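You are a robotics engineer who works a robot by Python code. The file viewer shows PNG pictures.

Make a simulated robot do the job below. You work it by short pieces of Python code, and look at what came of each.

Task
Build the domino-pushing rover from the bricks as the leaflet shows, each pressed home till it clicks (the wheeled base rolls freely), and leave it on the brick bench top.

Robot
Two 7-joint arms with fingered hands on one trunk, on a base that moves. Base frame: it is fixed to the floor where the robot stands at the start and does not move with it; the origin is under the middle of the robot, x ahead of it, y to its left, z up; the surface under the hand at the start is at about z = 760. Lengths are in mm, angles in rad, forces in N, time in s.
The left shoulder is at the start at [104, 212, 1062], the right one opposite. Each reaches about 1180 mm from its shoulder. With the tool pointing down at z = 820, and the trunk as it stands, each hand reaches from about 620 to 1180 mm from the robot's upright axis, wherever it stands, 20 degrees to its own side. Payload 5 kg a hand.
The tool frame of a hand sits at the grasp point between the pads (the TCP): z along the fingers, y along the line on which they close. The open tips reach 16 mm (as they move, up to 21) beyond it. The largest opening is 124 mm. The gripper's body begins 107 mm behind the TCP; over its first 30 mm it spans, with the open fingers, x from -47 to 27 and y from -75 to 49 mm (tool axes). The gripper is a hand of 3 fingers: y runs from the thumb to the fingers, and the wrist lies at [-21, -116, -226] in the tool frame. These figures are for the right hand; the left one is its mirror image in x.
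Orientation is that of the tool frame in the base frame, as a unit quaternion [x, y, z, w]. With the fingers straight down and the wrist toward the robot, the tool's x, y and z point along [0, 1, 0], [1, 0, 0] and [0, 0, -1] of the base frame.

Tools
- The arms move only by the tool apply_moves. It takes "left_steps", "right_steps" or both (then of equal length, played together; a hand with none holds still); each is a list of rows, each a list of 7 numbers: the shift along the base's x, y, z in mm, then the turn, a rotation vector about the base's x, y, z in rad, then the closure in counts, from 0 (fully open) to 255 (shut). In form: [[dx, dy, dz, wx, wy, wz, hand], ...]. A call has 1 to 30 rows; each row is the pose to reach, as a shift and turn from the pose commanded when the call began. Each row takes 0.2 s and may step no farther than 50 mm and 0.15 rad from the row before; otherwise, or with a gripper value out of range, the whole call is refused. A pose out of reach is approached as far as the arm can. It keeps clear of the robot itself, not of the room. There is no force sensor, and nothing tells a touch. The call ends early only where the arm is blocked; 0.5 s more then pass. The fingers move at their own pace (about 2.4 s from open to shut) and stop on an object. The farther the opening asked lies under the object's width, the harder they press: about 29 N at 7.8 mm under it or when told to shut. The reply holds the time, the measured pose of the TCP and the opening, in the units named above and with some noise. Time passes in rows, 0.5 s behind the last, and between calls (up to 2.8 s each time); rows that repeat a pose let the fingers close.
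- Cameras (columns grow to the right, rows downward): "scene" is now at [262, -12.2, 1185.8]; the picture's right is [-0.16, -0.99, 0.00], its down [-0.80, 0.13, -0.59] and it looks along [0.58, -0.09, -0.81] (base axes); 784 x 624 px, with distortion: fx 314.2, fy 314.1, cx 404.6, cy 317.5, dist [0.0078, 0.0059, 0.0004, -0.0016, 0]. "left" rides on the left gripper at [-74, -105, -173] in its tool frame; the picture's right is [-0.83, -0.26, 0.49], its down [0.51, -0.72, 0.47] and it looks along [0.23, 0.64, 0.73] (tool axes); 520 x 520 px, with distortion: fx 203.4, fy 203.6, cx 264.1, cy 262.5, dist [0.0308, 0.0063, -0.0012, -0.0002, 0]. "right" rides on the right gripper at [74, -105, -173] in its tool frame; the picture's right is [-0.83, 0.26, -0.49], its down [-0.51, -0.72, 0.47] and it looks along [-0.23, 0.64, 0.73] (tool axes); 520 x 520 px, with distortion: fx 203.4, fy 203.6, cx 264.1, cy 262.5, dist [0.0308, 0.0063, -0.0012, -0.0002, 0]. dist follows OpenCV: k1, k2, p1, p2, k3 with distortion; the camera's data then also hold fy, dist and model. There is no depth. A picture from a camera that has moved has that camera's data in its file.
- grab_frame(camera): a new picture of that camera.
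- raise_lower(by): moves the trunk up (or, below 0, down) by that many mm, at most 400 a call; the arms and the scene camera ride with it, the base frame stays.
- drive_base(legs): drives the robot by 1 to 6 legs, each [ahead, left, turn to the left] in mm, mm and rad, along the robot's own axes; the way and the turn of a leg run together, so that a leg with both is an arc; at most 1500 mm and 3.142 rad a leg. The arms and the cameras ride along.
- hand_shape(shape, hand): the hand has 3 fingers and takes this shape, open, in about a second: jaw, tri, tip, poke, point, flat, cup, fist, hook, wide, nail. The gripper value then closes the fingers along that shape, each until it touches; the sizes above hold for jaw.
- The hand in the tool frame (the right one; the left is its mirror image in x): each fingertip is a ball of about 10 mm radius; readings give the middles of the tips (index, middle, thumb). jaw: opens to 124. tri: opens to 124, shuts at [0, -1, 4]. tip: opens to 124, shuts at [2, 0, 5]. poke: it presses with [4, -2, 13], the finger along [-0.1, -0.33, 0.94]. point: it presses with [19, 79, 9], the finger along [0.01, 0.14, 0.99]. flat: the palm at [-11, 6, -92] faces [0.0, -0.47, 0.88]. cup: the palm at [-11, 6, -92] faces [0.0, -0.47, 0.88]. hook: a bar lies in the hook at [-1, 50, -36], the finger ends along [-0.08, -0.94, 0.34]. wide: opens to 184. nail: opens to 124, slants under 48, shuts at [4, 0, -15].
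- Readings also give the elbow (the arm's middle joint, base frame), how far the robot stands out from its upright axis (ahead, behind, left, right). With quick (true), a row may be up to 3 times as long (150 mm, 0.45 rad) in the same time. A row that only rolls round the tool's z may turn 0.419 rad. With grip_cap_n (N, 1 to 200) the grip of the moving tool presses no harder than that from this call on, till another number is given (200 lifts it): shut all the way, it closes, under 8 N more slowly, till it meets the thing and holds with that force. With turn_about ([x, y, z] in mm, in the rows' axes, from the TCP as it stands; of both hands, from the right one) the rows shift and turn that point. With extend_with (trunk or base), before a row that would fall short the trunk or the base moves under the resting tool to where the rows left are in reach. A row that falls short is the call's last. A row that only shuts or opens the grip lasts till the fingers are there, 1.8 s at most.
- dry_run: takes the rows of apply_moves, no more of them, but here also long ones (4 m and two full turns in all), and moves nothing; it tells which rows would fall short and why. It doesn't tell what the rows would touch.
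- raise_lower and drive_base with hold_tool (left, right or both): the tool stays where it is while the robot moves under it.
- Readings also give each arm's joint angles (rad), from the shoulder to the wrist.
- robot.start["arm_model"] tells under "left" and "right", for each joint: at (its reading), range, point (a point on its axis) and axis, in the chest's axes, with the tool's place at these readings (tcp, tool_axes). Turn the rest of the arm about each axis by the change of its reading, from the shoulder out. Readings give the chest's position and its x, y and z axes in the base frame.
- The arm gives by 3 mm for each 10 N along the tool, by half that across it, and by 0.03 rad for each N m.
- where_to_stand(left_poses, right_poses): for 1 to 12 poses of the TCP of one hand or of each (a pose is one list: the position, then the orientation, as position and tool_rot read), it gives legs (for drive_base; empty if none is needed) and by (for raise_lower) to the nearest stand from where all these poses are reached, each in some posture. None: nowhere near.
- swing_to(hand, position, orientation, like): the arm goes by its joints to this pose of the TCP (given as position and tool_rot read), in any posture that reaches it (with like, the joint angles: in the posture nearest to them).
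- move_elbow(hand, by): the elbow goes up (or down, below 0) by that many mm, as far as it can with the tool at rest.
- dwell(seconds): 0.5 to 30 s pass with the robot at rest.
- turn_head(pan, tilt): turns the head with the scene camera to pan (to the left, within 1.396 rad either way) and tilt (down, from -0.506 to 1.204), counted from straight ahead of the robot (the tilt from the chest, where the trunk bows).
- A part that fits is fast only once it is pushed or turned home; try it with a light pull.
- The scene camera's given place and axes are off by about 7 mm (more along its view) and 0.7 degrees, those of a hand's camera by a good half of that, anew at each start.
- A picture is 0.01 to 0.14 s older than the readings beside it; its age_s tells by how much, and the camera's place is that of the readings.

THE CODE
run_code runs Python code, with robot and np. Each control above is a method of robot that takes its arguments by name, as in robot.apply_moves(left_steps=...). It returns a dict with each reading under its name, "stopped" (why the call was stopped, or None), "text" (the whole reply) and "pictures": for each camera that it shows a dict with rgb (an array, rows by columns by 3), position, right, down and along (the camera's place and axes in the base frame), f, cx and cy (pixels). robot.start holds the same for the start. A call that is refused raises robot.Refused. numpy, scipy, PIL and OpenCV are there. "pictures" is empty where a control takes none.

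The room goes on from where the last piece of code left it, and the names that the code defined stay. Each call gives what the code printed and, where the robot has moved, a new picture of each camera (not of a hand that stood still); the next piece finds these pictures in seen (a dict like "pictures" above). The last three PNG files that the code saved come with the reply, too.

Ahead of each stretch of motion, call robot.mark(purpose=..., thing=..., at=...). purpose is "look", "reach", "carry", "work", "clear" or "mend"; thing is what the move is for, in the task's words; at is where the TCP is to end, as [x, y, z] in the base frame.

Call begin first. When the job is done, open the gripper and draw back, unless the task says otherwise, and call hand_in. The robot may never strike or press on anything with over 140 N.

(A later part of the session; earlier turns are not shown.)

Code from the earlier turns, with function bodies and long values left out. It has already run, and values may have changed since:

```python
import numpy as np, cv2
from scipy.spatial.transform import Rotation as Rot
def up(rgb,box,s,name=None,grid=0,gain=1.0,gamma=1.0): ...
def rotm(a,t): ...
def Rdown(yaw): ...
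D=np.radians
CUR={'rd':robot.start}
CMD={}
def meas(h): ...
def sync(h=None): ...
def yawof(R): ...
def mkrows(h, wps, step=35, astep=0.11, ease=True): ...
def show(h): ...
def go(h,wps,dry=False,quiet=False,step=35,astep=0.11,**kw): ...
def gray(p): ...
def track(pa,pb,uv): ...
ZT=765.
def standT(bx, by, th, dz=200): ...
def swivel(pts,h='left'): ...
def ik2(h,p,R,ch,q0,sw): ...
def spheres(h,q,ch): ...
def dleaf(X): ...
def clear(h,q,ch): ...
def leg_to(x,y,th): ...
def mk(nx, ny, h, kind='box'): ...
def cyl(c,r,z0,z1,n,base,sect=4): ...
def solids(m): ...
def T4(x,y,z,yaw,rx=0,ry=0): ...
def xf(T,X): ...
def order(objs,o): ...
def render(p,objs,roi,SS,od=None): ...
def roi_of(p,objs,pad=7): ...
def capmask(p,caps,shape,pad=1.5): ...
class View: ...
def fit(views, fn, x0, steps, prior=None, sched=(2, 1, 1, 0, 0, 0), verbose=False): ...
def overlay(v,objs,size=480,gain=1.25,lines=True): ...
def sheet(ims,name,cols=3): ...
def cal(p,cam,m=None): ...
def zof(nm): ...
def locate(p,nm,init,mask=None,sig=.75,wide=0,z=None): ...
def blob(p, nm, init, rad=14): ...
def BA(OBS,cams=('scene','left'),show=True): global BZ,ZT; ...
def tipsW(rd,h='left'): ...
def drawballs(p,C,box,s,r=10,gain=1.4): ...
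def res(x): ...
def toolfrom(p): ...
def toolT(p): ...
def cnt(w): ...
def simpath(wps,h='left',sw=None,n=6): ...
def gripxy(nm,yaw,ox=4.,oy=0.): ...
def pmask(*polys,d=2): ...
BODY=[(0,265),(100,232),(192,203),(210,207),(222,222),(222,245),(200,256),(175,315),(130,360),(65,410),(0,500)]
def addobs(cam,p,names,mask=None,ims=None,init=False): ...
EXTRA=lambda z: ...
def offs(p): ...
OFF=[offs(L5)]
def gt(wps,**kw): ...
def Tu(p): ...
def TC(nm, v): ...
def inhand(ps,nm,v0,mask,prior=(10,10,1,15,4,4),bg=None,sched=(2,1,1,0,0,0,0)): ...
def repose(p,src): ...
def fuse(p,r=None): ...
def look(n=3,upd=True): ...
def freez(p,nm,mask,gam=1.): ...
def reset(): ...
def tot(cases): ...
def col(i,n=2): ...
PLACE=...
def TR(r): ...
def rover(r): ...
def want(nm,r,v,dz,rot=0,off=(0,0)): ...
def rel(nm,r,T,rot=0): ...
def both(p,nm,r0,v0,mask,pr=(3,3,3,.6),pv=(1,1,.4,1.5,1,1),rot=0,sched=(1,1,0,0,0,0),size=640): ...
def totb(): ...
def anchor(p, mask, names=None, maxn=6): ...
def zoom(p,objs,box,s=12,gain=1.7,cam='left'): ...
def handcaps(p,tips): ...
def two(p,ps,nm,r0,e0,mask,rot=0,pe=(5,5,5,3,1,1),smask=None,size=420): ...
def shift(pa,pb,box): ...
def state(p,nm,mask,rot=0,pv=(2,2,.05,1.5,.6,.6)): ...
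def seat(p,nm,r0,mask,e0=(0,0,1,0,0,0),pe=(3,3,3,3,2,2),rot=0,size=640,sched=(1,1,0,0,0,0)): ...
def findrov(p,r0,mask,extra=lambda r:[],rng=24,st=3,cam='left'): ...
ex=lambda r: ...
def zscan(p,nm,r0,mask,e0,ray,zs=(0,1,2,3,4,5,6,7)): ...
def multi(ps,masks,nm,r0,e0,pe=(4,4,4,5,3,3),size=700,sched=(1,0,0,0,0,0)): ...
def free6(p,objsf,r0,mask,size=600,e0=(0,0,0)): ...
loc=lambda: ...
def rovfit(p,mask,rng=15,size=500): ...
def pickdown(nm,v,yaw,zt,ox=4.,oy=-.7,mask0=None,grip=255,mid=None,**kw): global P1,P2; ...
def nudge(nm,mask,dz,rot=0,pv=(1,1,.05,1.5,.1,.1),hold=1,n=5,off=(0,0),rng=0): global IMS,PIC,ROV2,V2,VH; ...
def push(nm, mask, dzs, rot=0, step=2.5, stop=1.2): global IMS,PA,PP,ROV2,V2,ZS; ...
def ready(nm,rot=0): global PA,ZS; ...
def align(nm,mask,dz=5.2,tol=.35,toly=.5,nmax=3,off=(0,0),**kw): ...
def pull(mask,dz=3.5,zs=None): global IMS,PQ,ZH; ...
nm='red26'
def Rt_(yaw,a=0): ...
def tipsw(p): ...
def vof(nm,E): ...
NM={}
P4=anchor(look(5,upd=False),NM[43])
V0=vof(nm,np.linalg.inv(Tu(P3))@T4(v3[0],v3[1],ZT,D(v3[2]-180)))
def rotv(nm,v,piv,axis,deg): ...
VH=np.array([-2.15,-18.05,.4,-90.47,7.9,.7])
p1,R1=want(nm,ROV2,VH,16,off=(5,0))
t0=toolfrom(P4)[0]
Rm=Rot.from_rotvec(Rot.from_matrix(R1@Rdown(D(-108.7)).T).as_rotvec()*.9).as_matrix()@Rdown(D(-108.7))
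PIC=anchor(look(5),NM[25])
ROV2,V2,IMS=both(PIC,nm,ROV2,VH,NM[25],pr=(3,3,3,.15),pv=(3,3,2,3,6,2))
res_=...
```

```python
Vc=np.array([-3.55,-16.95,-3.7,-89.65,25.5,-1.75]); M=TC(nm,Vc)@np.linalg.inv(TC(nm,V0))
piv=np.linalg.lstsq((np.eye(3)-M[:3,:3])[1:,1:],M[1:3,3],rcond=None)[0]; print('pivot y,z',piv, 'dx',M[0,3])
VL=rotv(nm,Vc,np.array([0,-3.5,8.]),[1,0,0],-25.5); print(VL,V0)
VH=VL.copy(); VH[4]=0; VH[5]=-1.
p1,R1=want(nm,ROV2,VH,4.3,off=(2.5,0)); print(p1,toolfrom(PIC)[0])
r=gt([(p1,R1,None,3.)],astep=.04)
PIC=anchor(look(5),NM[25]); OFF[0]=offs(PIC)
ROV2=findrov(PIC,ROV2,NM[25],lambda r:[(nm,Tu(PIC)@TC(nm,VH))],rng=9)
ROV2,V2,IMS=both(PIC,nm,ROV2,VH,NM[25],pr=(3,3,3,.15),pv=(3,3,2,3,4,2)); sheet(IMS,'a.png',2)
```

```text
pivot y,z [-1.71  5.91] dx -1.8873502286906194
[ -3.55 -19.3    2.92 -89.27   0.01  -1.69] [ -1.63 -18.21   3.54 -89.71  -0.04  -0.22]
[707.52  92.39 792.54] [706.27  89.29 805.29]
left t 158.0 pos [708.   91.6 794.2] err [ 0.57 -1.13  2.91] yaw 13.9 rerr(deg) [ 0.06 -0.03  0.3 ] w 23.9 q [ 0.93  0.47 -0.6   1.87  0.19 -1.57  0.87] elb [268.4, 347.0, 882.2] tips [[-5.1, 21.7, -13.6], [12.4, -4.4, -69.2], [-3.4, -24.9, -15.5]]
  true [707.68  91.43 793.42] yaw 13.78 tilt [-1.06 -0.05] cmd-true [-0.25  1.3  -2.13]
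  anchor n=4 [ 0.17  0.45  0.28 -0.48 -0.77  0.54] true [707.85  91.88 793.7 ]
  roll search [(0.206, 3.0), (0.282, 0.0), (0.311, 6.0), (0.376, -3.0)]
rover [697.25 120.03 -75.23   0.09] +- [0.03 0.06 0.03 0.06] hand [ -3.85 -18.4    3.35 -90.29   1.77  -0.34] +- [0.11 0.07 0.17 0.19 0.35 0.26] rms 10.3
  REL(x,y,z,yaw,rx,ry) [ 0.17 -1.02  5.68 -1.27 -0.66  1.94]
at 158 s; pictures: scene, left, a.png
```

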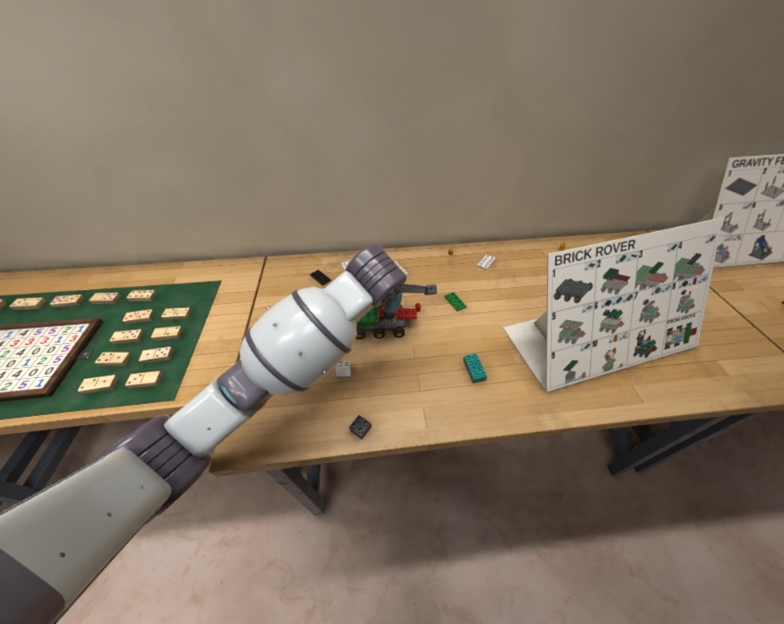

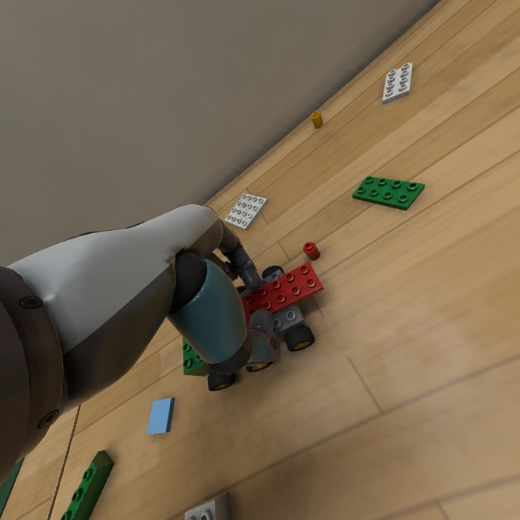

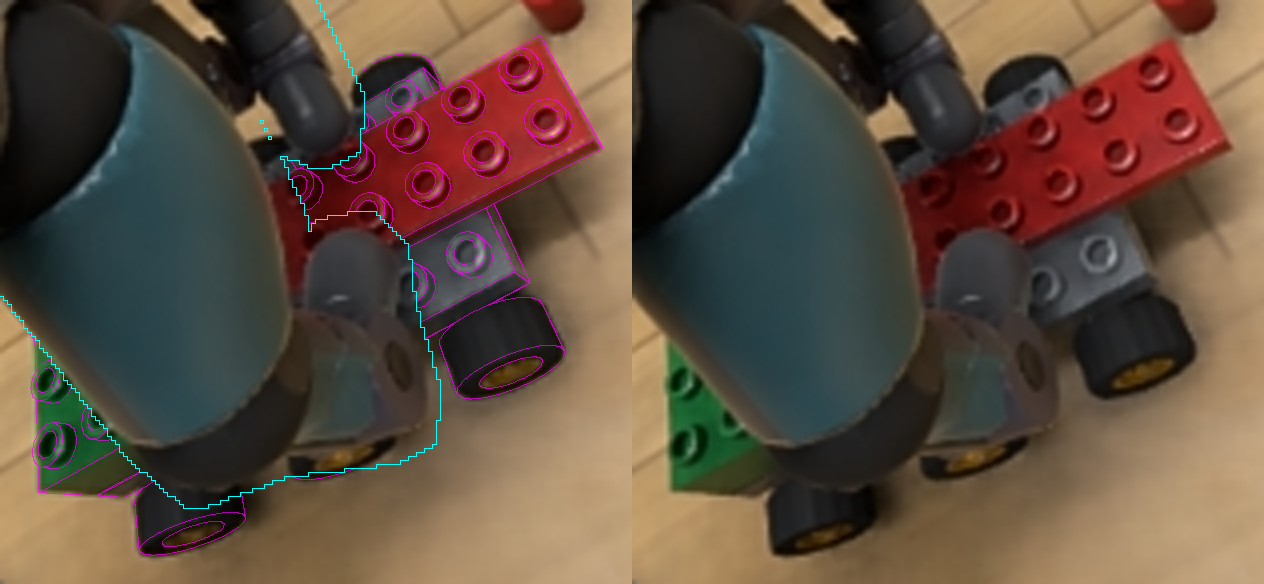

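```python
VH=np.array([-3.6,-18.45,3.5,-90.0,0,-.3])
p1,R1=want(nm,ROV2,VH,3.6,off=(-.2,0)); print(p1,toolfrom(PIC)[0])
r=gt([(p1,R1,None,1.5),(None,None,None)])
PIC=anchor(look(6),NM[25]); OFF[0]=offs(PIC)
ROV2,V2,IMS=both(PIC,nm,ROV2,VH,NM[25],pr=(3,3,3,.15),pv=(3,3,2,3,4,2)); sheet(IMS,'a.png',2)
for z in (3.1,3.76): seat(PIC,nm,ROV2,NM[25],e0=(0,0,z,0,0,0),pe=(3,3,.02,3,.05,.05))
```

```text
[708.18  92.56 791.47] [707.85  91.88 793.7 ]
left t 158.7 pos [707.4  91.1 793.2] err [-0.37 -2.3   4.14] yaw 14.5 rerr(deg) [ 0.23 -0.17 -0.02] w 24.4 q [ 0.93  0.47 -0.6   1.87  0.17 -1.57  0.89] elb [266.9, 349.1, 878.6] tips [[-5.1, 21.7, -13.6], [12.4, -4.4, -69.2], [-3.4, -24.9, -15.5]]
  true [707.65  91.89 793.  ] yaw 14.58 tilt [-0.23  0.1 ] cmd-true [ 0.12  1.52 -3.94]
  anchor n=4 [-0.19  0.77  0.16 -0.01  0.11  1.22] true [707.46  92.65 793.16]
rover [697.08 120.65 -75.15   0.15] +- [0.03 0.05 0.02 0.06] hand [ -3.76 -18.36   3.49 -91.1    0.29   0.66] +- [0.16 0.08 0.21 0.19 0.33 0.28] rms 10.0
  REL(x,y,z,yaw,rx,ry) [ 0.06 -1.    5.16 -1.3  -0.86  0.44]
rover [697.07 120.66 -75.16   0.16] SEAT red26 [-0.23  0.37  3.1  -1.56 -0.    0.01] +- [0.06 0.06 0.02 0.11 0.05 0.05] rms 9.9
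rover [697.07 120.65 -75.15   0.17] SEAT red26 [-0.1  -0.04  3.76 -1.56 -0.01  0.01] +- [0.06 0.06 0.02 0.11 0.05 0.05] rms 10.0
at 159 s; pictures: scene, a.png
```

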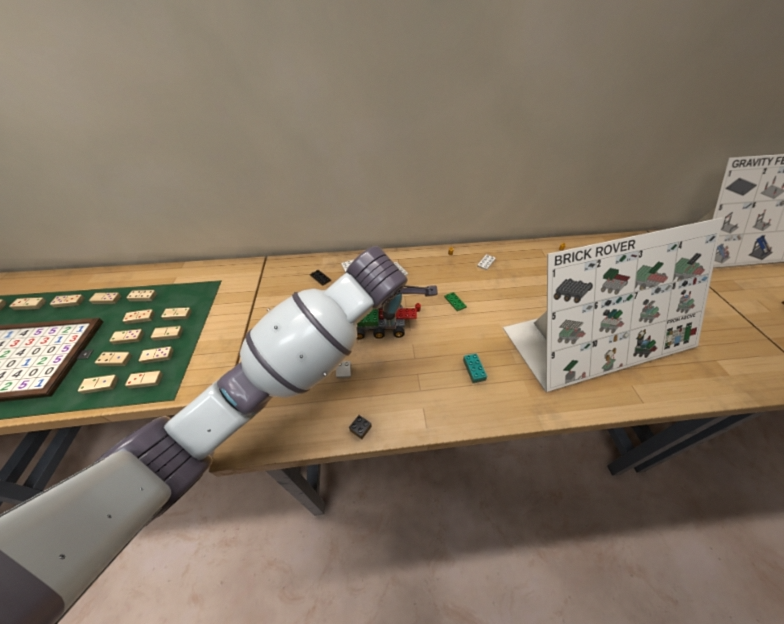

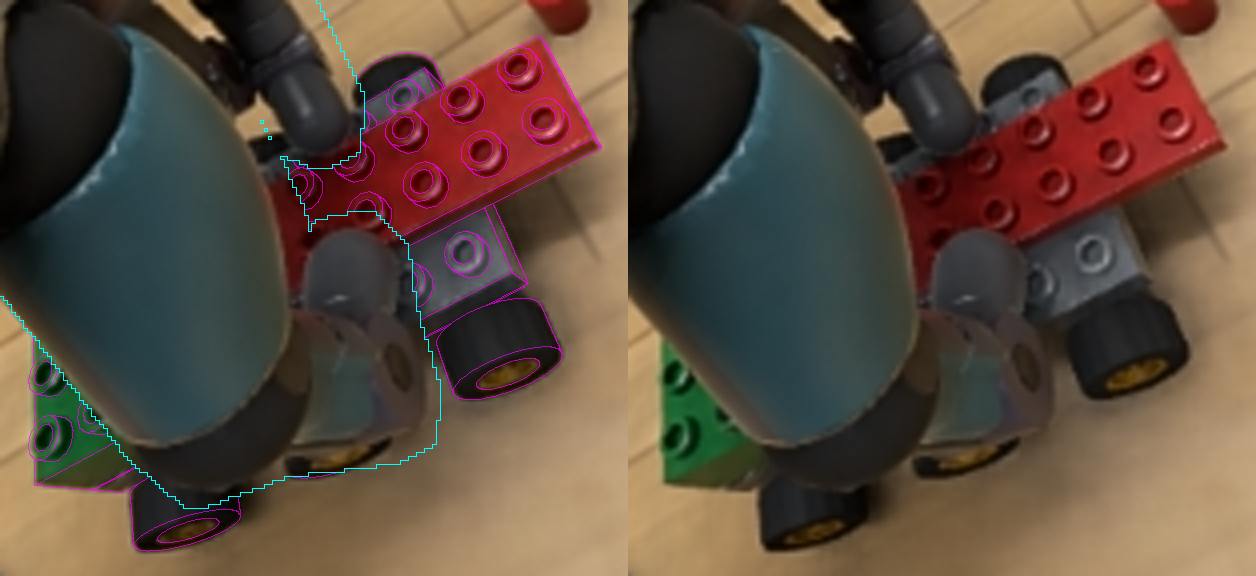

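```python
def turn(dyaw,about,dz=0,dxy=(0,0)):
    # commanded pose turned about a vertical axis through 'about' (true coords); dxy in rover axes
    p0,R0=CMD['left']; t=toolfrom(PIC)[0]; Q=rotm([0,0,1],D(dyaw)); a=np.r_[about[:2],t[2]]
    return p0+(Q@(t-a)+a-t)+TR(ROV2)[:3,:3]@np.r_[dxy,dz],Q@R0
p1,R1=turn(.7,xf(TR(ROV2),[44,0,0]),3.8)
r=go('left',[(p1,R1,None,2.)])
PIC=anchor(look(6),NM[25]); OFF[0]=offs(PIC); VH=np.array([-3.6,-18.45,2.1,-90.3,0,-.3])
ROV2,V2,IMS=both(PIC,nm,ROV2,VH,NM[25],pr=(3,3,3,.15),pv=(3,3,.3,3,4,1)); sheet(IMS,'a.png',2)
for z in (3.76,): seat(PIC,nm,ROV2,NM[25],e0=(0,0,z,0,0,0),pe=(3,3,.02,3,.05,.05))
```

```text
left t 159.6 pos [709.1  93.2 793.3] err [ 1.51 -0.19  0.44] yaw 15.1 rerr(deg) [ 0.24 -0.17 -0.14] w 23.5 q [ 0.93  0.47 -0.6   1.87  0.16 -1.58  0.89] elb [269.3, 345.0, 881.0] tips [[-5.1, 21.7, -13.6], [12.4, -4.4, -69.2], [-3.4, -24.9, -15.5]]
  true [708.57  93.34 793.94] yaw 15.12 tilt [-0.19  0.1 ] cmd-true [-0.98  0.05 -1.07]
  anchor n=4 [-0.07  0.42  0.14  0.09  0.26  0.99] true [708.5   93.76 794.07]
rover [699.16 122.03 -75.8   -0.08] +- [0.03 0.05 0.03 0.06] hand [ -3.23 -18.28   1.82 -90.53   2.37   0.25] +- [0.12 0.07 0.16 0.19 0.33 0.28] rms 10.2
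  REL(x,y,z,yaw,rx,ry) [-0.1  -0.81  4.65  0.44 -0.45  2.52]
rover [699.2  122.11 -75.79  -0.19] SEAT red26 [ 0.3  -0.32  3.76 -0.86 -0.01  0.03] +- [0.06 0.06 0.02 0.11 0.05 0.05] rms 10.4
at 160 s; pictures: scene, a.png
```

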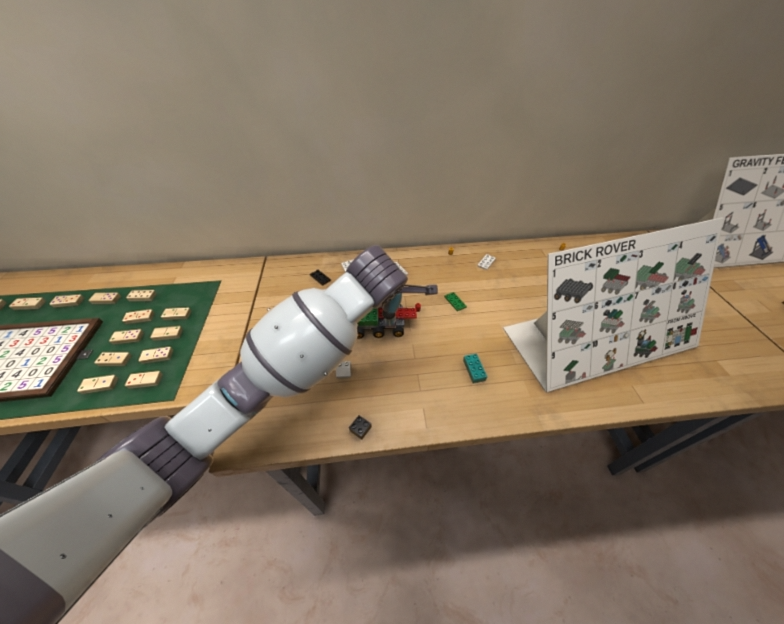

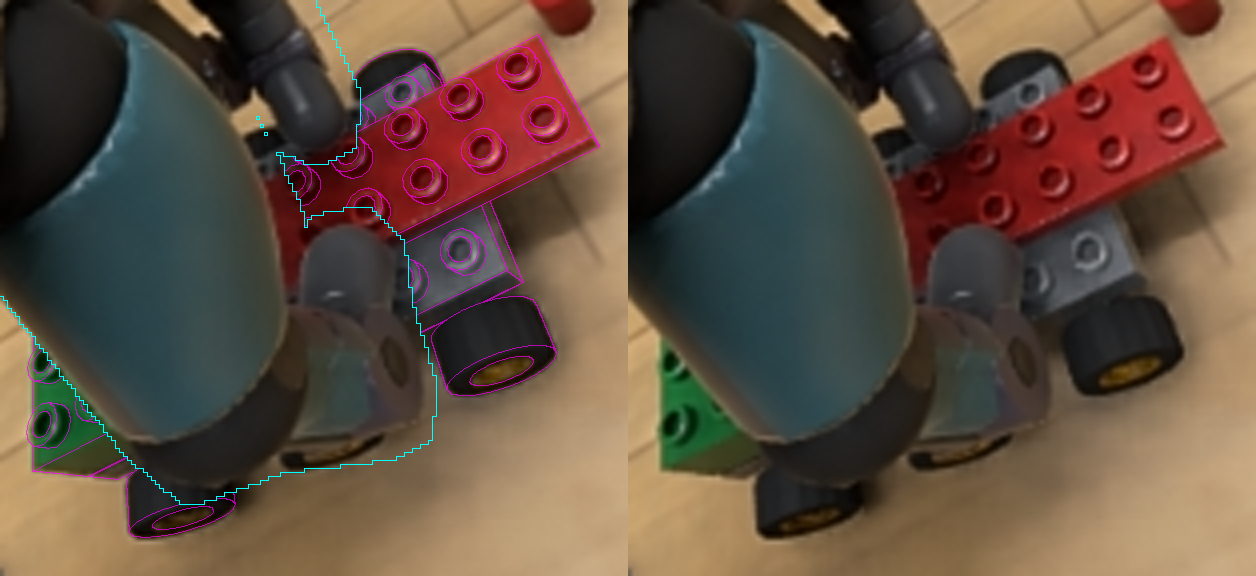

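```python
p1,R1=turn(0,xf(TR(ROV2),[44,0,0]),-3.2,(0,.6))
r=go('left',[(p1,R1,None,1.6)])
PIC=anchor(look(6),NM[25]); OFF[0]=offs(PIC); VH=np.array([-3.3,-18.3,2.0,-90.5,0,0])
ROV2,V2,IMS=both(PIC,nm,ROV2,VH,NM[25],pr=(3,3,3,.15),pv=(3,3,.3,3,4,1)); sheet(IMS,'a.png',2)
for z in (3.76,): seat(PIC,nm,ROV2,NM[25],e0=(0,0,z,0,0,0),pe=(3,3,.02,3,.05,.05))
```

```text
left t 160.6 pos [708.3  93.6 793.5] err [0.13 0.06 3.84] yaw 15.1 rerr(deg) [ 0.24 -0.17 -0.14] w 24.1 q [ 0.93  0.47 -0.6   1.87  0.16 -1.57  0.89] elb [263.6, 345.3, 880.1] tips [[-5.1, 21.7, -13.6], [12.4, -4.4, -69.2], [-3.4, -24.9, -15.5]]
  true [708.14  93.6  793.36] yaw 15.13 tilt [-0.21  0.07] cmd-true [ 0.03 -0.06 -3.7 ]
  anchor n=4 [ 0.32  0.06 -0.35 -0.22 -0.01  0.8 ] true [708.47  93.66 793.01]
rover [699.21 121.85 -75.84   0.13] +- [0.03 0.05 0.03 0.06] hand [ -2.84 -18.27   2.12 -90.94  -0.56   0.09] +- [0.1  0.08 0.16 0.19 0.32 0.27] rms 10.0
  REL(x,y,z,yaw,rx,ry) [-0.05 -0.43  3.68  0.08 -0.26 -0.46]
rover [699.18 121.8  -75.84   0.2 ] SEAT red26 [-0.15 -0.39  3.76  0.28 -0.01 -0.01] +- [0.06 0.06 0.02 0.11 0.05 0.05] rms 10.0
at 161 s; pictures: scene, a.png
```

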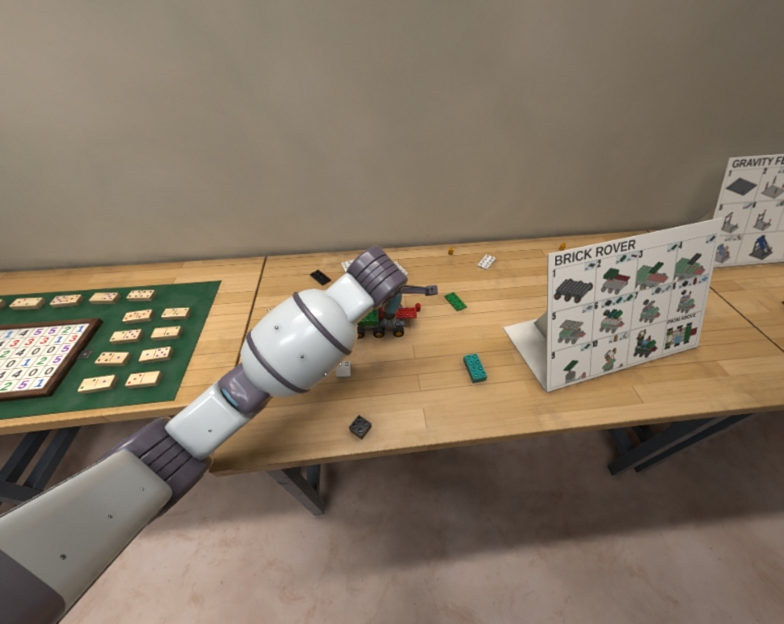

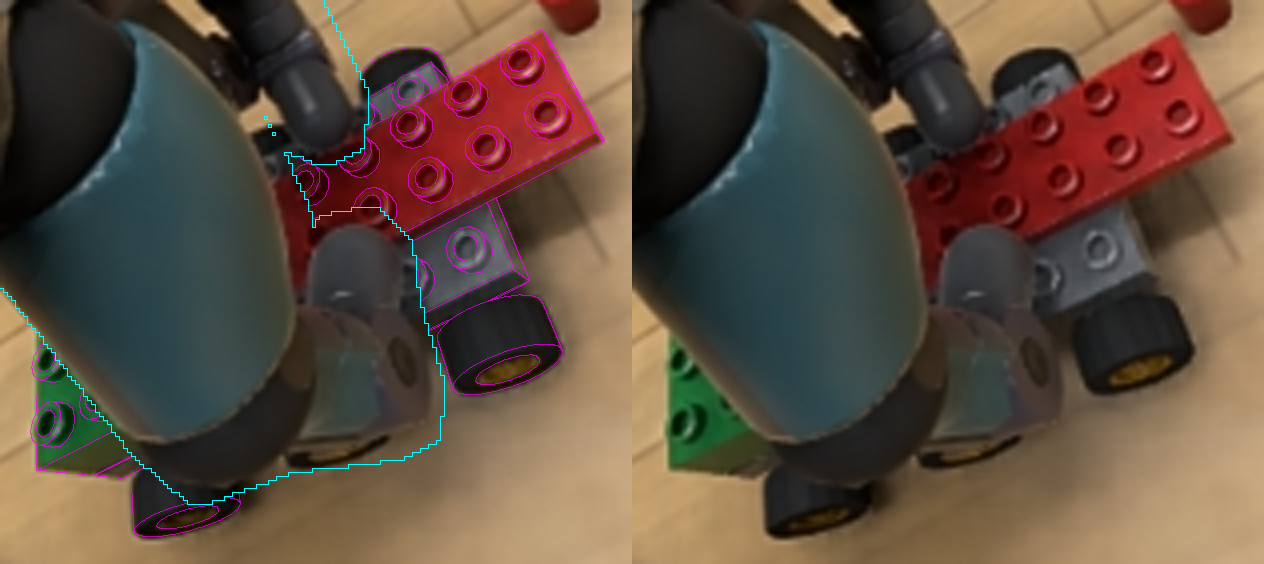

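```python
robot.mark(purpose='work',thing='red 2x6 plate',at=[708.5,93.7,789.])
def press(dz,mask,step=2.5,hold=0,**kw):
    global PP,ROV2,IMS,ES
    p0,R0=CMD['left']; r=go('left',[(p0+[0,0,-dz],None,None,step)]+[(None,None,None)]*hold,quiet=True,**kw); PP=anchor(look(5,upd=False),mask)
    ROV2=findrov(PP,ROV2,mask,lambda r:[(nm,TR(r)@T4(*PLACE[nm],0)@T4(0,0,2,0))],rng=6,st=1.5)
    best=None
    for z in (0,3.):
        fn=lambda x,k:[o for o in rover(x[:4]) if o[0]!=nm]+[(nm,TR(x[:4])@T4(*PLACE[nm],0)@TC(nm,x[4:]))]
        r_,e_,im_=seat(PP,nm,ROV2,mask,e0=(0,0,z,0,0,0),pe=(.05,.05,4,.3,.3,.3),sched=(1,0,0,0,0))
    ROV2,ES,IMS=r_,e_,im_
    print('   hand z %.2f, force about %.0f N, w %.1f tips'%(toolfrom(PP)[0][2],(toolfrom(PP)[0][2]-CMD['left'][0][2]-2)/.3,CUR['rd']['left_width']),CUR['rd']['left_fingertips'])
press(4,NM[25],2.); 
press(5,NM[25],2.5,grip_cap_n=15); sheet(IMS,'a.png',2)
```

```text
true [708.45  91.88 791.84] yaw 15.08 tilt [-0.05  0.09] cmd-true [-0.28  1.65 -6.18]
  anchor n=4 [-0.1   0.89 -0.15  0.06  0.25  1.  ] true [708.35  92.77 791.7 ]
  roll search [(0.149, 1.5), (0.159, 0.0), (0.233, 3.0), (0.254, -1.5)]
rover [699.45 121.04 -75.82  -0.04] SEAT red26 [-0.08 -0.01  2.32  0.2   0.04 -0.68] +- [0.04 0.05 0.13 0.14 0.21 0.21] rms 9.6
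rover [699.42 121.   -75.84  -0.  ] SEAT red26 [-0.07 -0.05  3.08 -0.03  0.26 -0.38] +- [0.04 0.05 0.12 0.12 0.2  0.19] rms 9.4
   hand z 791.70, force about 13 N, w 24.9 tips [[-4.9, 21.0, -15.0], [12.4, -4.4, -69.2], [-2.4, -24.1, -16.4]]
  true [709.11  91.87 790.53] yaw 15.10 tilt [ 0.02 -0.03] cmd-true [-0.94  1.67 -9.87]
  anchor n=4 [-0.27 -0.19  0.38 -0.11 -0.14  0.22] true [708.85  91.68 790.91]
  roll search [(0.156, 1.5), (0.198, 3.0), (0.237, 0.0), (0.293, 4.5)]
rover [700.01 119.44 -75.8   -0.18] SEAT red26 [-0.07 -0.04  2.68  0.08  0.59 -0.36] +- [0.04 0.05 0.12 0.13 0.21 0.2 ] rms 10.0
rover [700.   119.38 -75.81  -0.14] SEAT red26 [-0.08 -0.04  2.8  -0.04  0.56 -0.48] +- [0.04 0.05 0.11 0.13 0.2  0.2 ] rms 10.0
   hand z 790.91, force about 27 N, w 25.2 tips [[-4.9, 21.0, -15.0], [13.1, -2.8, -71.3], [-3.2, -24.6, -16.7]]
at 163 s; pictures: scene, a.png
```

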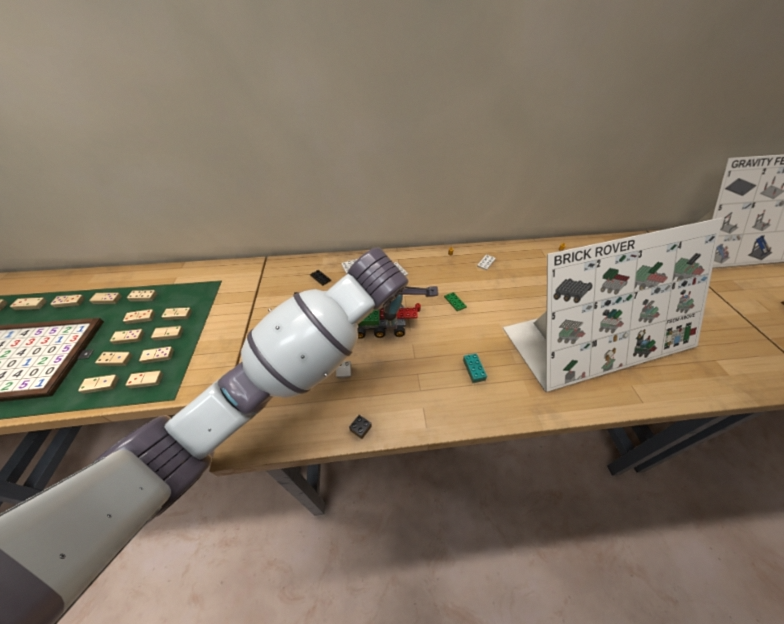

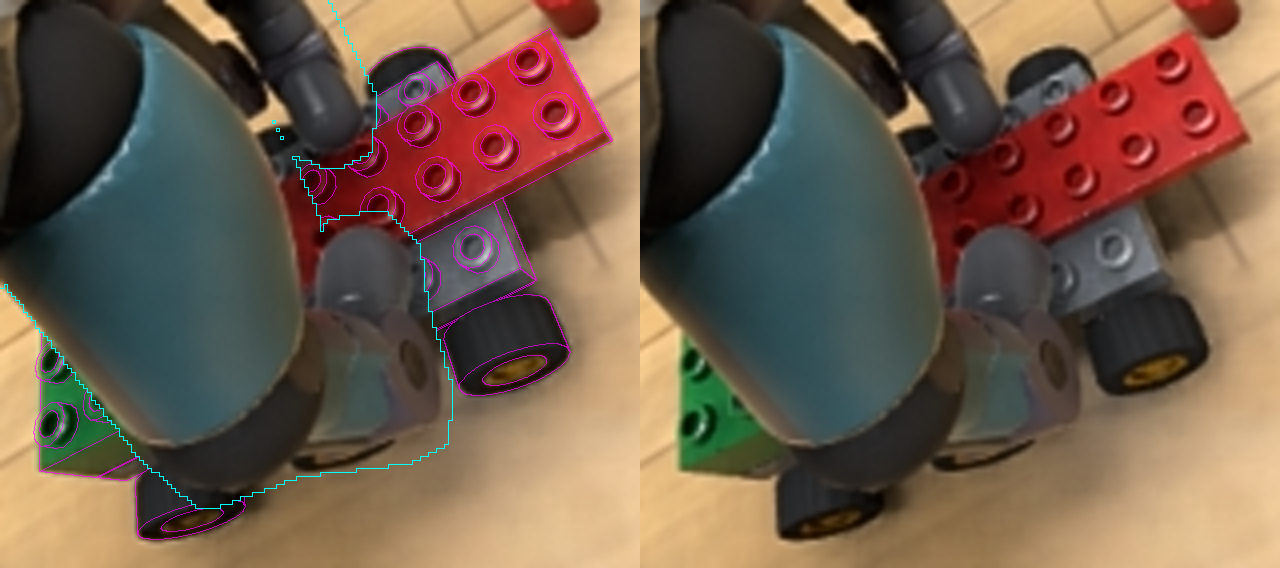

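```python
press(7.5,NM[25],2.5,hold=1,grip_cap_n=25); sheet(IMS,'a.png',2)
```

```text
true [709.11  90.97 789.41] yaw 15.12 tilt [ 0.44 -0.18] cmd-true [ -0.93   2.57 -16.25]
  anchor n=4 [-0.3   0.9   0.43  0.12  0.08  1.22] true [708.81  91.87 789.85]
  roll search [(0.166, 0.0), (0.191, 1.5), (0.254, -1.5), (0.282, 3.0)]
rover [700.05 118.94 -75.82  -0.17] SEAT red26 [-0.13 -0.02  2.31  0.21  1.17 -0.98] +- [0.04 0.05 0.12 0.13 0.2  0.2 ] rms 10.3
rover [700.05 118.92 -75.83  -0.16] SEAT red26 [-0.12 -0.04  2.38  0.17  1.03 -1.08] +- [0.04 0.05 0.12 0.13 0.21 0.2 ] rms 10.3
   hand z 789.85, force about 49 N, w 25.7 tips [[-6.3, 21.4, -15.5], [13.1, -2.8, -71.3], [-3.9, -25.0, -16.8]]
at 164 s; pictures: scene, a.png
```

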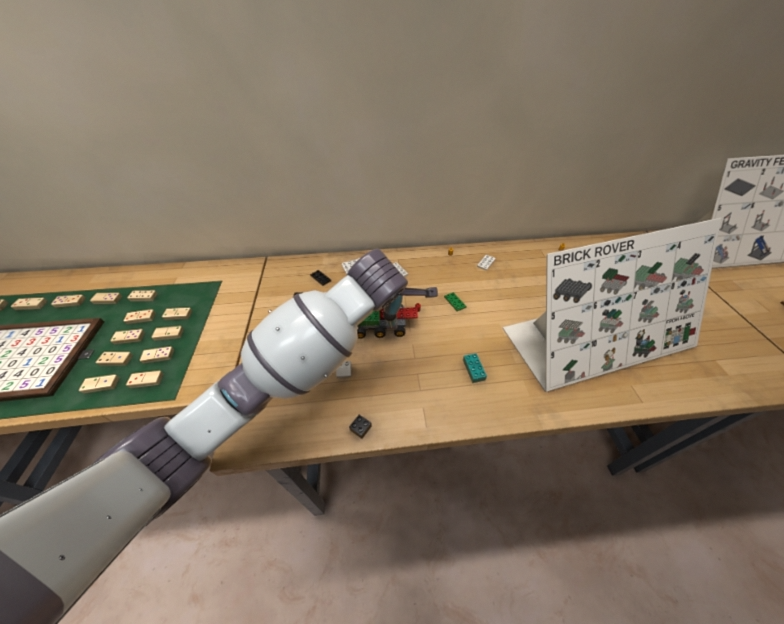

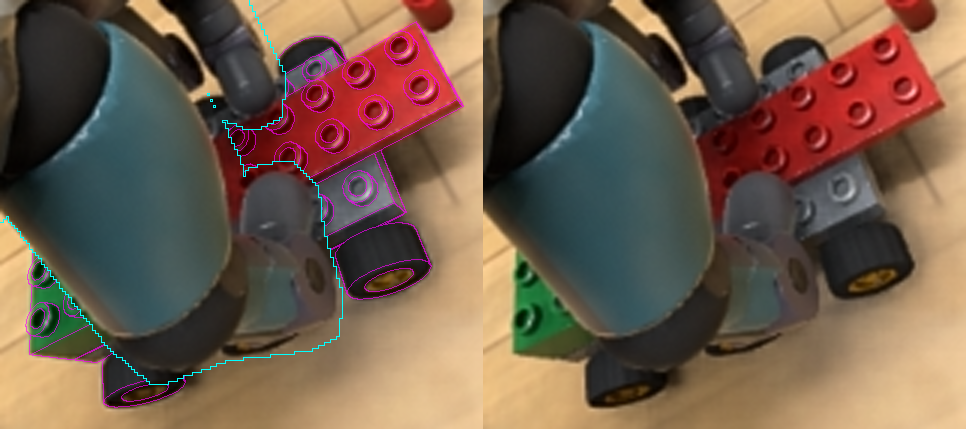

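```python
press(3.6,NM[25],1.8,hold=1); sheet(IMS,'a.png',2)
```

```text
true [708.85  91.57 789.09] yaw 15.11 tilt [ 0.6  -0.27] cmd-true [ -0.68   1.97 -19.53]
  anchor n=4 [-0.15  0.58  0.47 -0.02 -0.    1.6 ] true [708.7   92.15 789.56]
  roll search [(0.15, 0.0), (0.194, -1.5), (0.219, 1.5), (0.283, -3.0)]
rover [699.99 119.22 -75.85  -0.24] SEAT red26 [-0.11 -0.06  2.4   0.15  1.07 -1.05] +- [0.04 0.05 0.12 0.13 0.21 0.2 ] rms 9.9
rover [699.97 119.16 -75.87  -0.19] SEAT red26 [-0.11 -0.08  2.58  0.12  1.12 -1.06] +- [0.04 0.05 0.12 0.13 0.21 0.2 ] rms 10.0
   hand z 789.56, force about 60 N, w 26.1 tips [[-6.0, 21.1, -16.2], [13.1, -2.8, -71.3], [-3.9, -25.0, -16.8]]
at 164 s; pictures: scene, a.png
```

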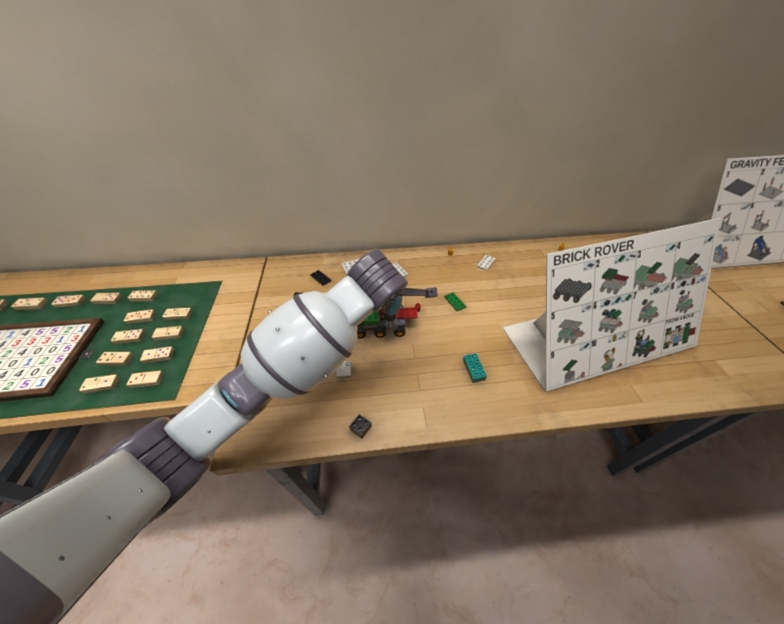

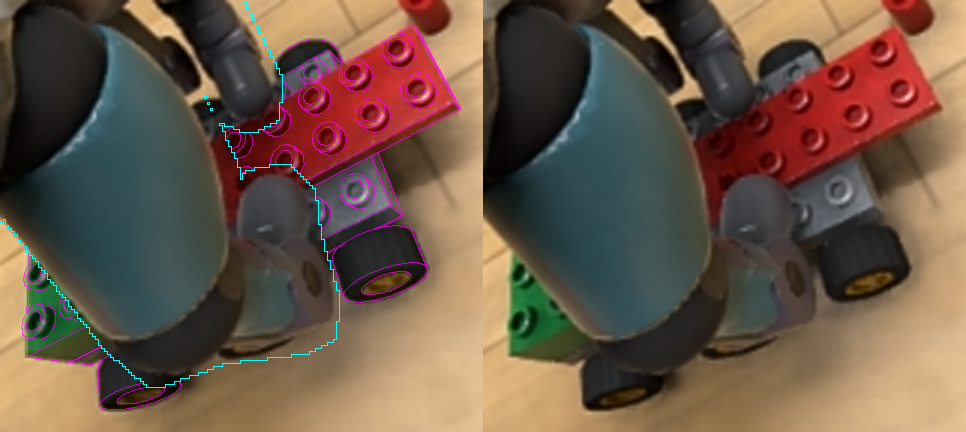

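```python
robot.mark(purpose='work',thing='red 2x6 plate',at=[708.5,93.,803.])
p0,R0=CMD['left']
r=go('left',[(p0+[0,0,17],None,None,5.7),(None,None,cnt(40))],grip_cap_n=8,quiet=True)
PR=anchor(look(5,upd=False),NM[43]); show('left')
ROV2=findrov(PR,ROV2,NM[43],lambda r:[(nm,TR(r)@T4(*PLACE[nm],0)@T4(0,0,3,0))],rng=6,st=1.5)
for z in (3.1,): ROV2,e_,IMS=seat(PR,nm,ROV2,NM[43],e0=(0,0,z,0,0,0),pe=(3,3,.02,3,.05,.05))
sheet(IMS,'a.png',2)
```

```text
true [708.68  93.51 789.87] yaw 15.12 tilt [-0.32  0.09] cmd-true [-0.51  0.03 -3.31]
  anchor n=4 [ 0.47  0.52 -0.2  -0.19 -0.1   1.07] true [709.15  94.03 789.67]
left t 166.3 pos [709.   92.8 790.3] err [ 0.83 -0.74  3.74] yaw 15.1 rerr(deg) [ 0.21 -0.01 -0.14] w 45.0 q [ 0.93  0.47 -0.61  1.87  0.16 -1.57  0.9 ] elb [267.3, 350.7, 880.1] tips [[-3.1, 33.3, -15.1], [13.2, -3.9, -57.2], [-2.4, -32.4, -15.6]]
  roll search [(0.305, -4.5), (0.313, -3.0), (0.354, -6.0), (0.356, -1.5)]
rover [697.88 122.66 -77.28  -0.49] SEAT red26 [ 0.25  0.15  3.1  -0.17 -0.01  0.  ] +- [0.11 0.12 0.02 0.2  0.05 0.05] rms 12.8
at 167 s; pictures: scene, right, left, a.png
```

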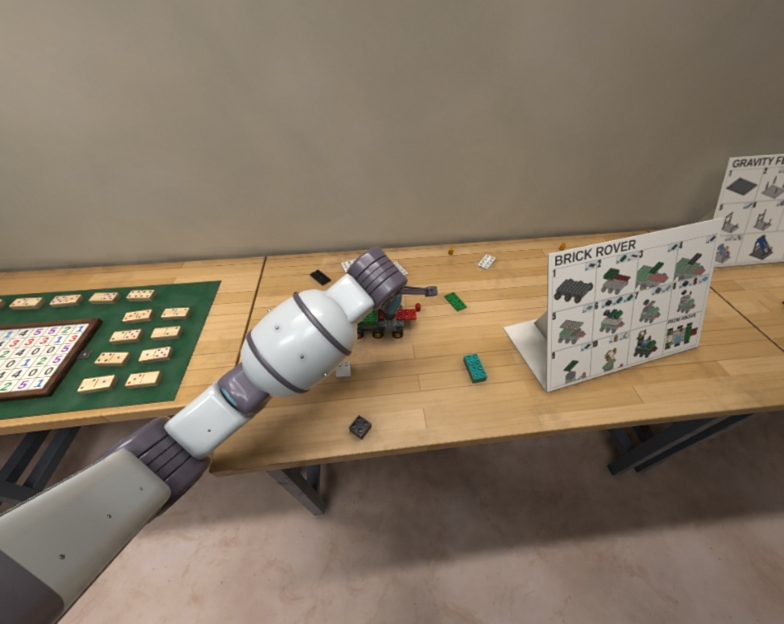

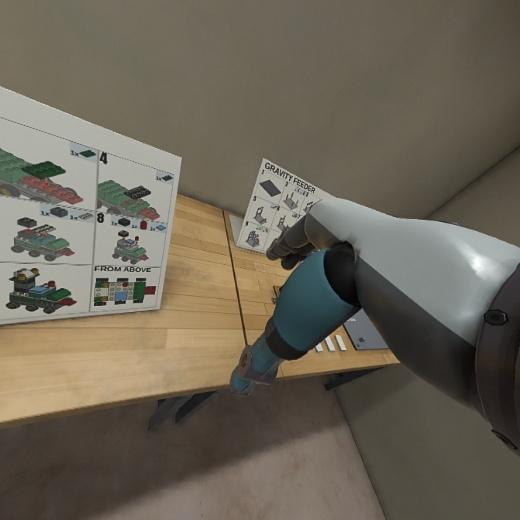

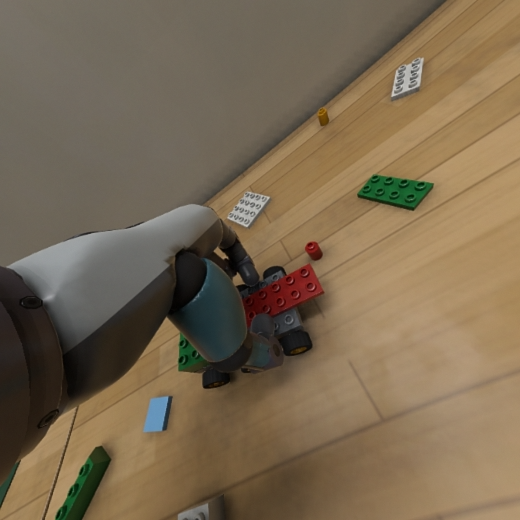

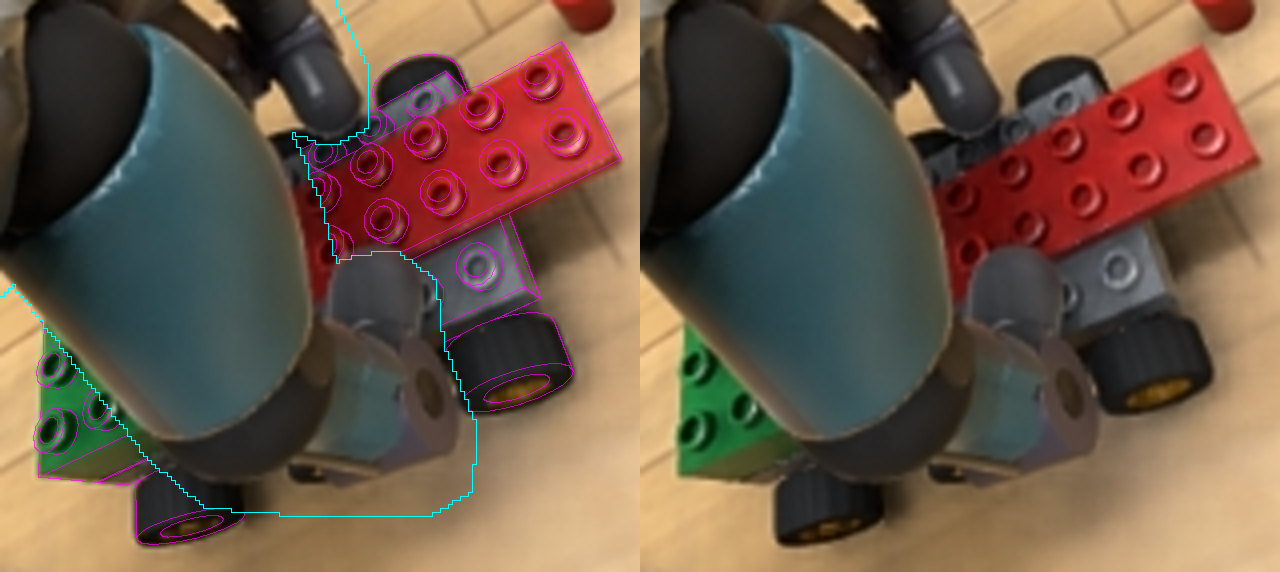

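```python
p0,R0=CMD['left']
r=go('left',[(p0+[0,0,12],None,None,6),(p0+[0,0,21],None,255,9),(None,None,None),(None,None,None),(None,None,None)],grip_cap_n=25)
PR=anchor(look(5),NM[25]); OFF[0]=offs(PR)
up(PR['rgb'],(150,220,360,430),5,'b.png',grid=10,gain=1.3)
```

```text
left t 168.3 pos [707.2  93.3 809.3] err [-0.97 -0.24  1.74] yaw 15.1 rerr(deg) [ 0.31 -0.08 -0.14] w 9.3 q [ 0.94  0.47 -0.6   1.89  0.17 -1.6   0.89] elb [271.3, 349.7, 884.1] tips [[-6.3, 10.7, -13.7], [13.2, -3.9, -57.2], [-2.5, -19.5, -16.3]]
  true [707.24  92.88 809.15] yaw 15.06 tilt [-0.3   0.14] cmd-true [ 0.93  0.66 -1.58]
  anchor n=4 [ 0.29  0.68 -0.35 -0.33 -0.2   1.59] true [707.53  93.55 808.8 ]
at 169 s; pictures: scene, left, b.png
```

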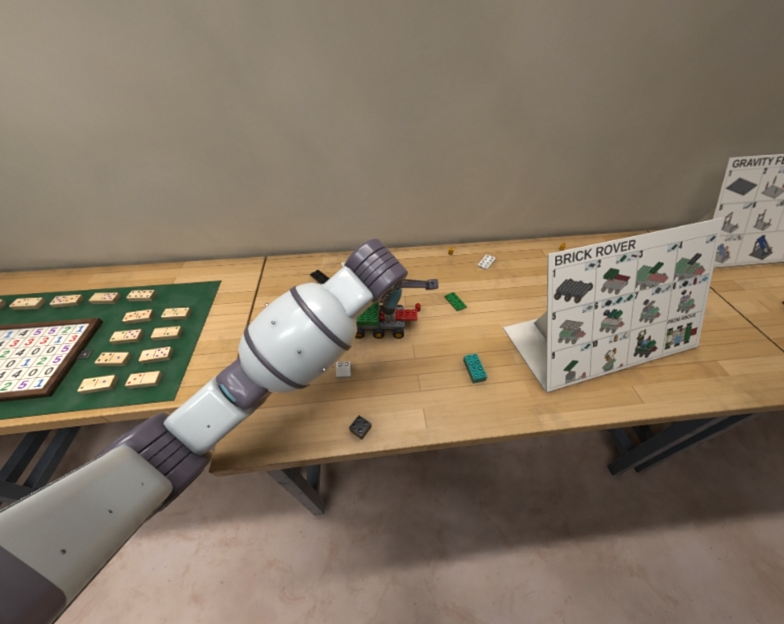

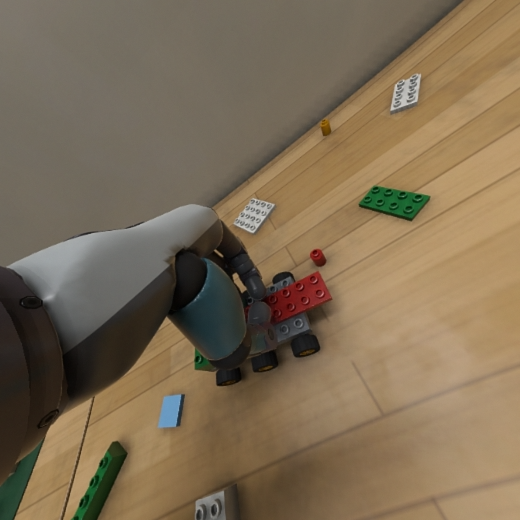

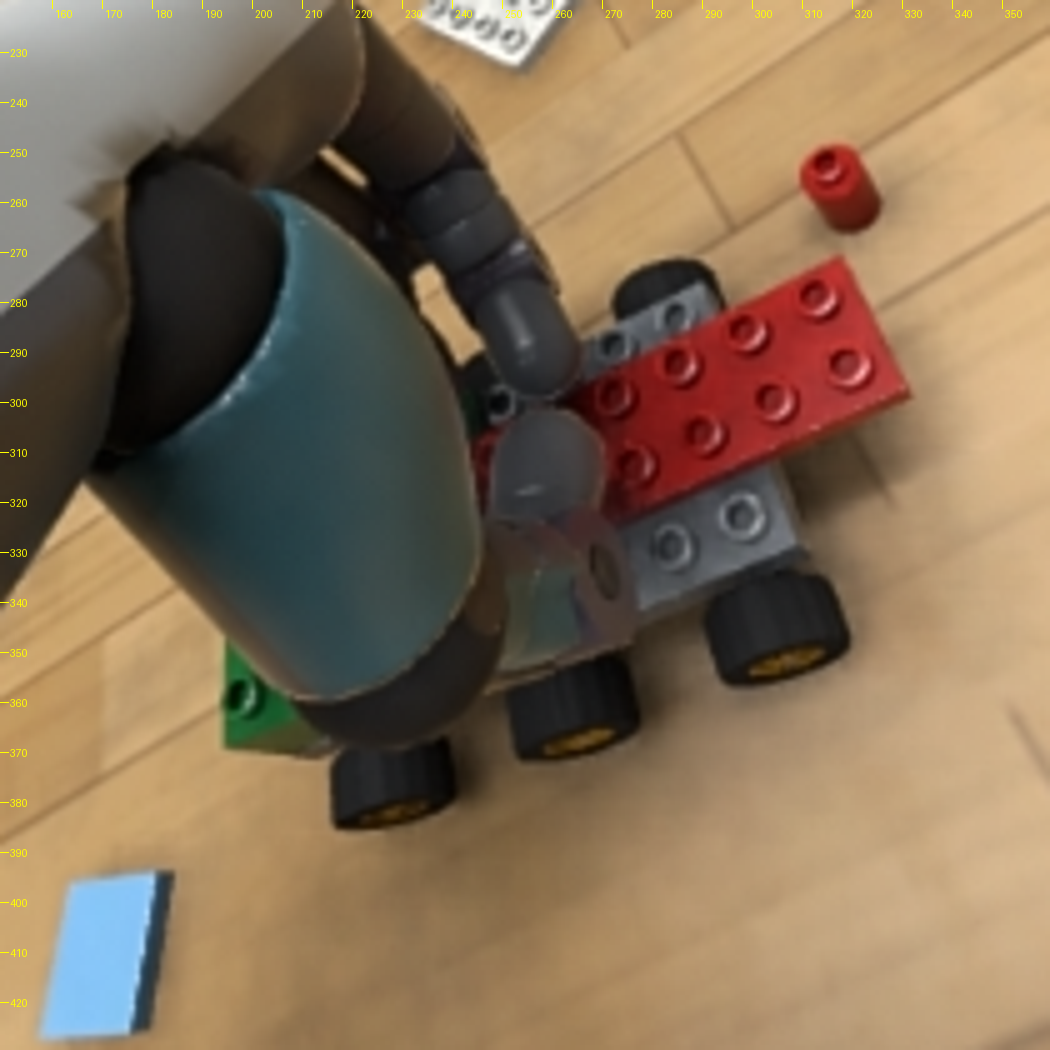

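```python
NM[0]=pmask(BODY,[(175,250),(205,255),(232,277),(243,300),(250,303),(258,298),(268,303),(272,320),(278,338),(277,349),(248,358),(238,368),(222,370),(208,362),(170,315)],[(215,222),(226,224),(246,243),(262,272),(267,292),(264,300),(254,301),(246,290),(238,276),(234,280),(243,296),(205,254)])
PR=anchor(look(5),NM[0]); OFF[0]=offs(PR)
ROV2=findrov(PR,ROV2,NM[0],lambda r:[(nm,TR(r)@T4(*PLACE[nm],0)@T4(0,0,3,0))],rng=12,st=1.5)
for z in (0,2.4,3.1,3.76): r_,e_,IMS=seat(PR,nm,ROV2,NM[0],e0=(0,0,z,0,0,0),pe=(3,3,.02,3,.05,.05))
ROV2=r_
sheet(IMS+[drawballs(cal(PR,'left'),tipsw(PR),(215,240,335,360),5)],'a.png',2)
```

```text
true [707.24  92.88 809.15] yaw 15.06 tilt [-0.3   0.14] cmd-true [ 0.93  0.66 -1.58]
  anchor n=4 [ 0.29  0.68 -0.35 -0.33 -0.2   1.58] true [707.53  93.56 808.79]
  roll search [(0.292, 3.0), (0.313, 1.5), (0.322, 4.5), (0.362, 0.0)]
rover [697.12 119.18 -78.66   0.41] SEAT red26 [-0.96  0.82  0.01  0.79  0.03 -0.02] +- [0.07 0.06 0.02 0.12 0.05 0.05] rms 10.5
rover [697.13 119.2  -78.66   0.35] SEAT red26 [-0.55 -0.24  2.4   0.68  0.02 -0.02] +- [0.07 0.06 0.02 0.12 0.05 0.05] rms 10.3
rover [697.14 119.22 -78.67   0.31] SEAT red26 [-0.41 -0.55  3.1   0.69  0.02 -0.01] +- [0.07 0.07 0.02 0.12 0.05 0.05] rms 10.3
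rover [697.15 119.26 -78.66   0.25] SEAT red26 [-0.17 -0.75  3.76  0.78  0.02 -0.01] +- [0.08 0.07 0.02 0.14 0.05 0.05] rms 10.4
at 169 s; pictures: a.png
```

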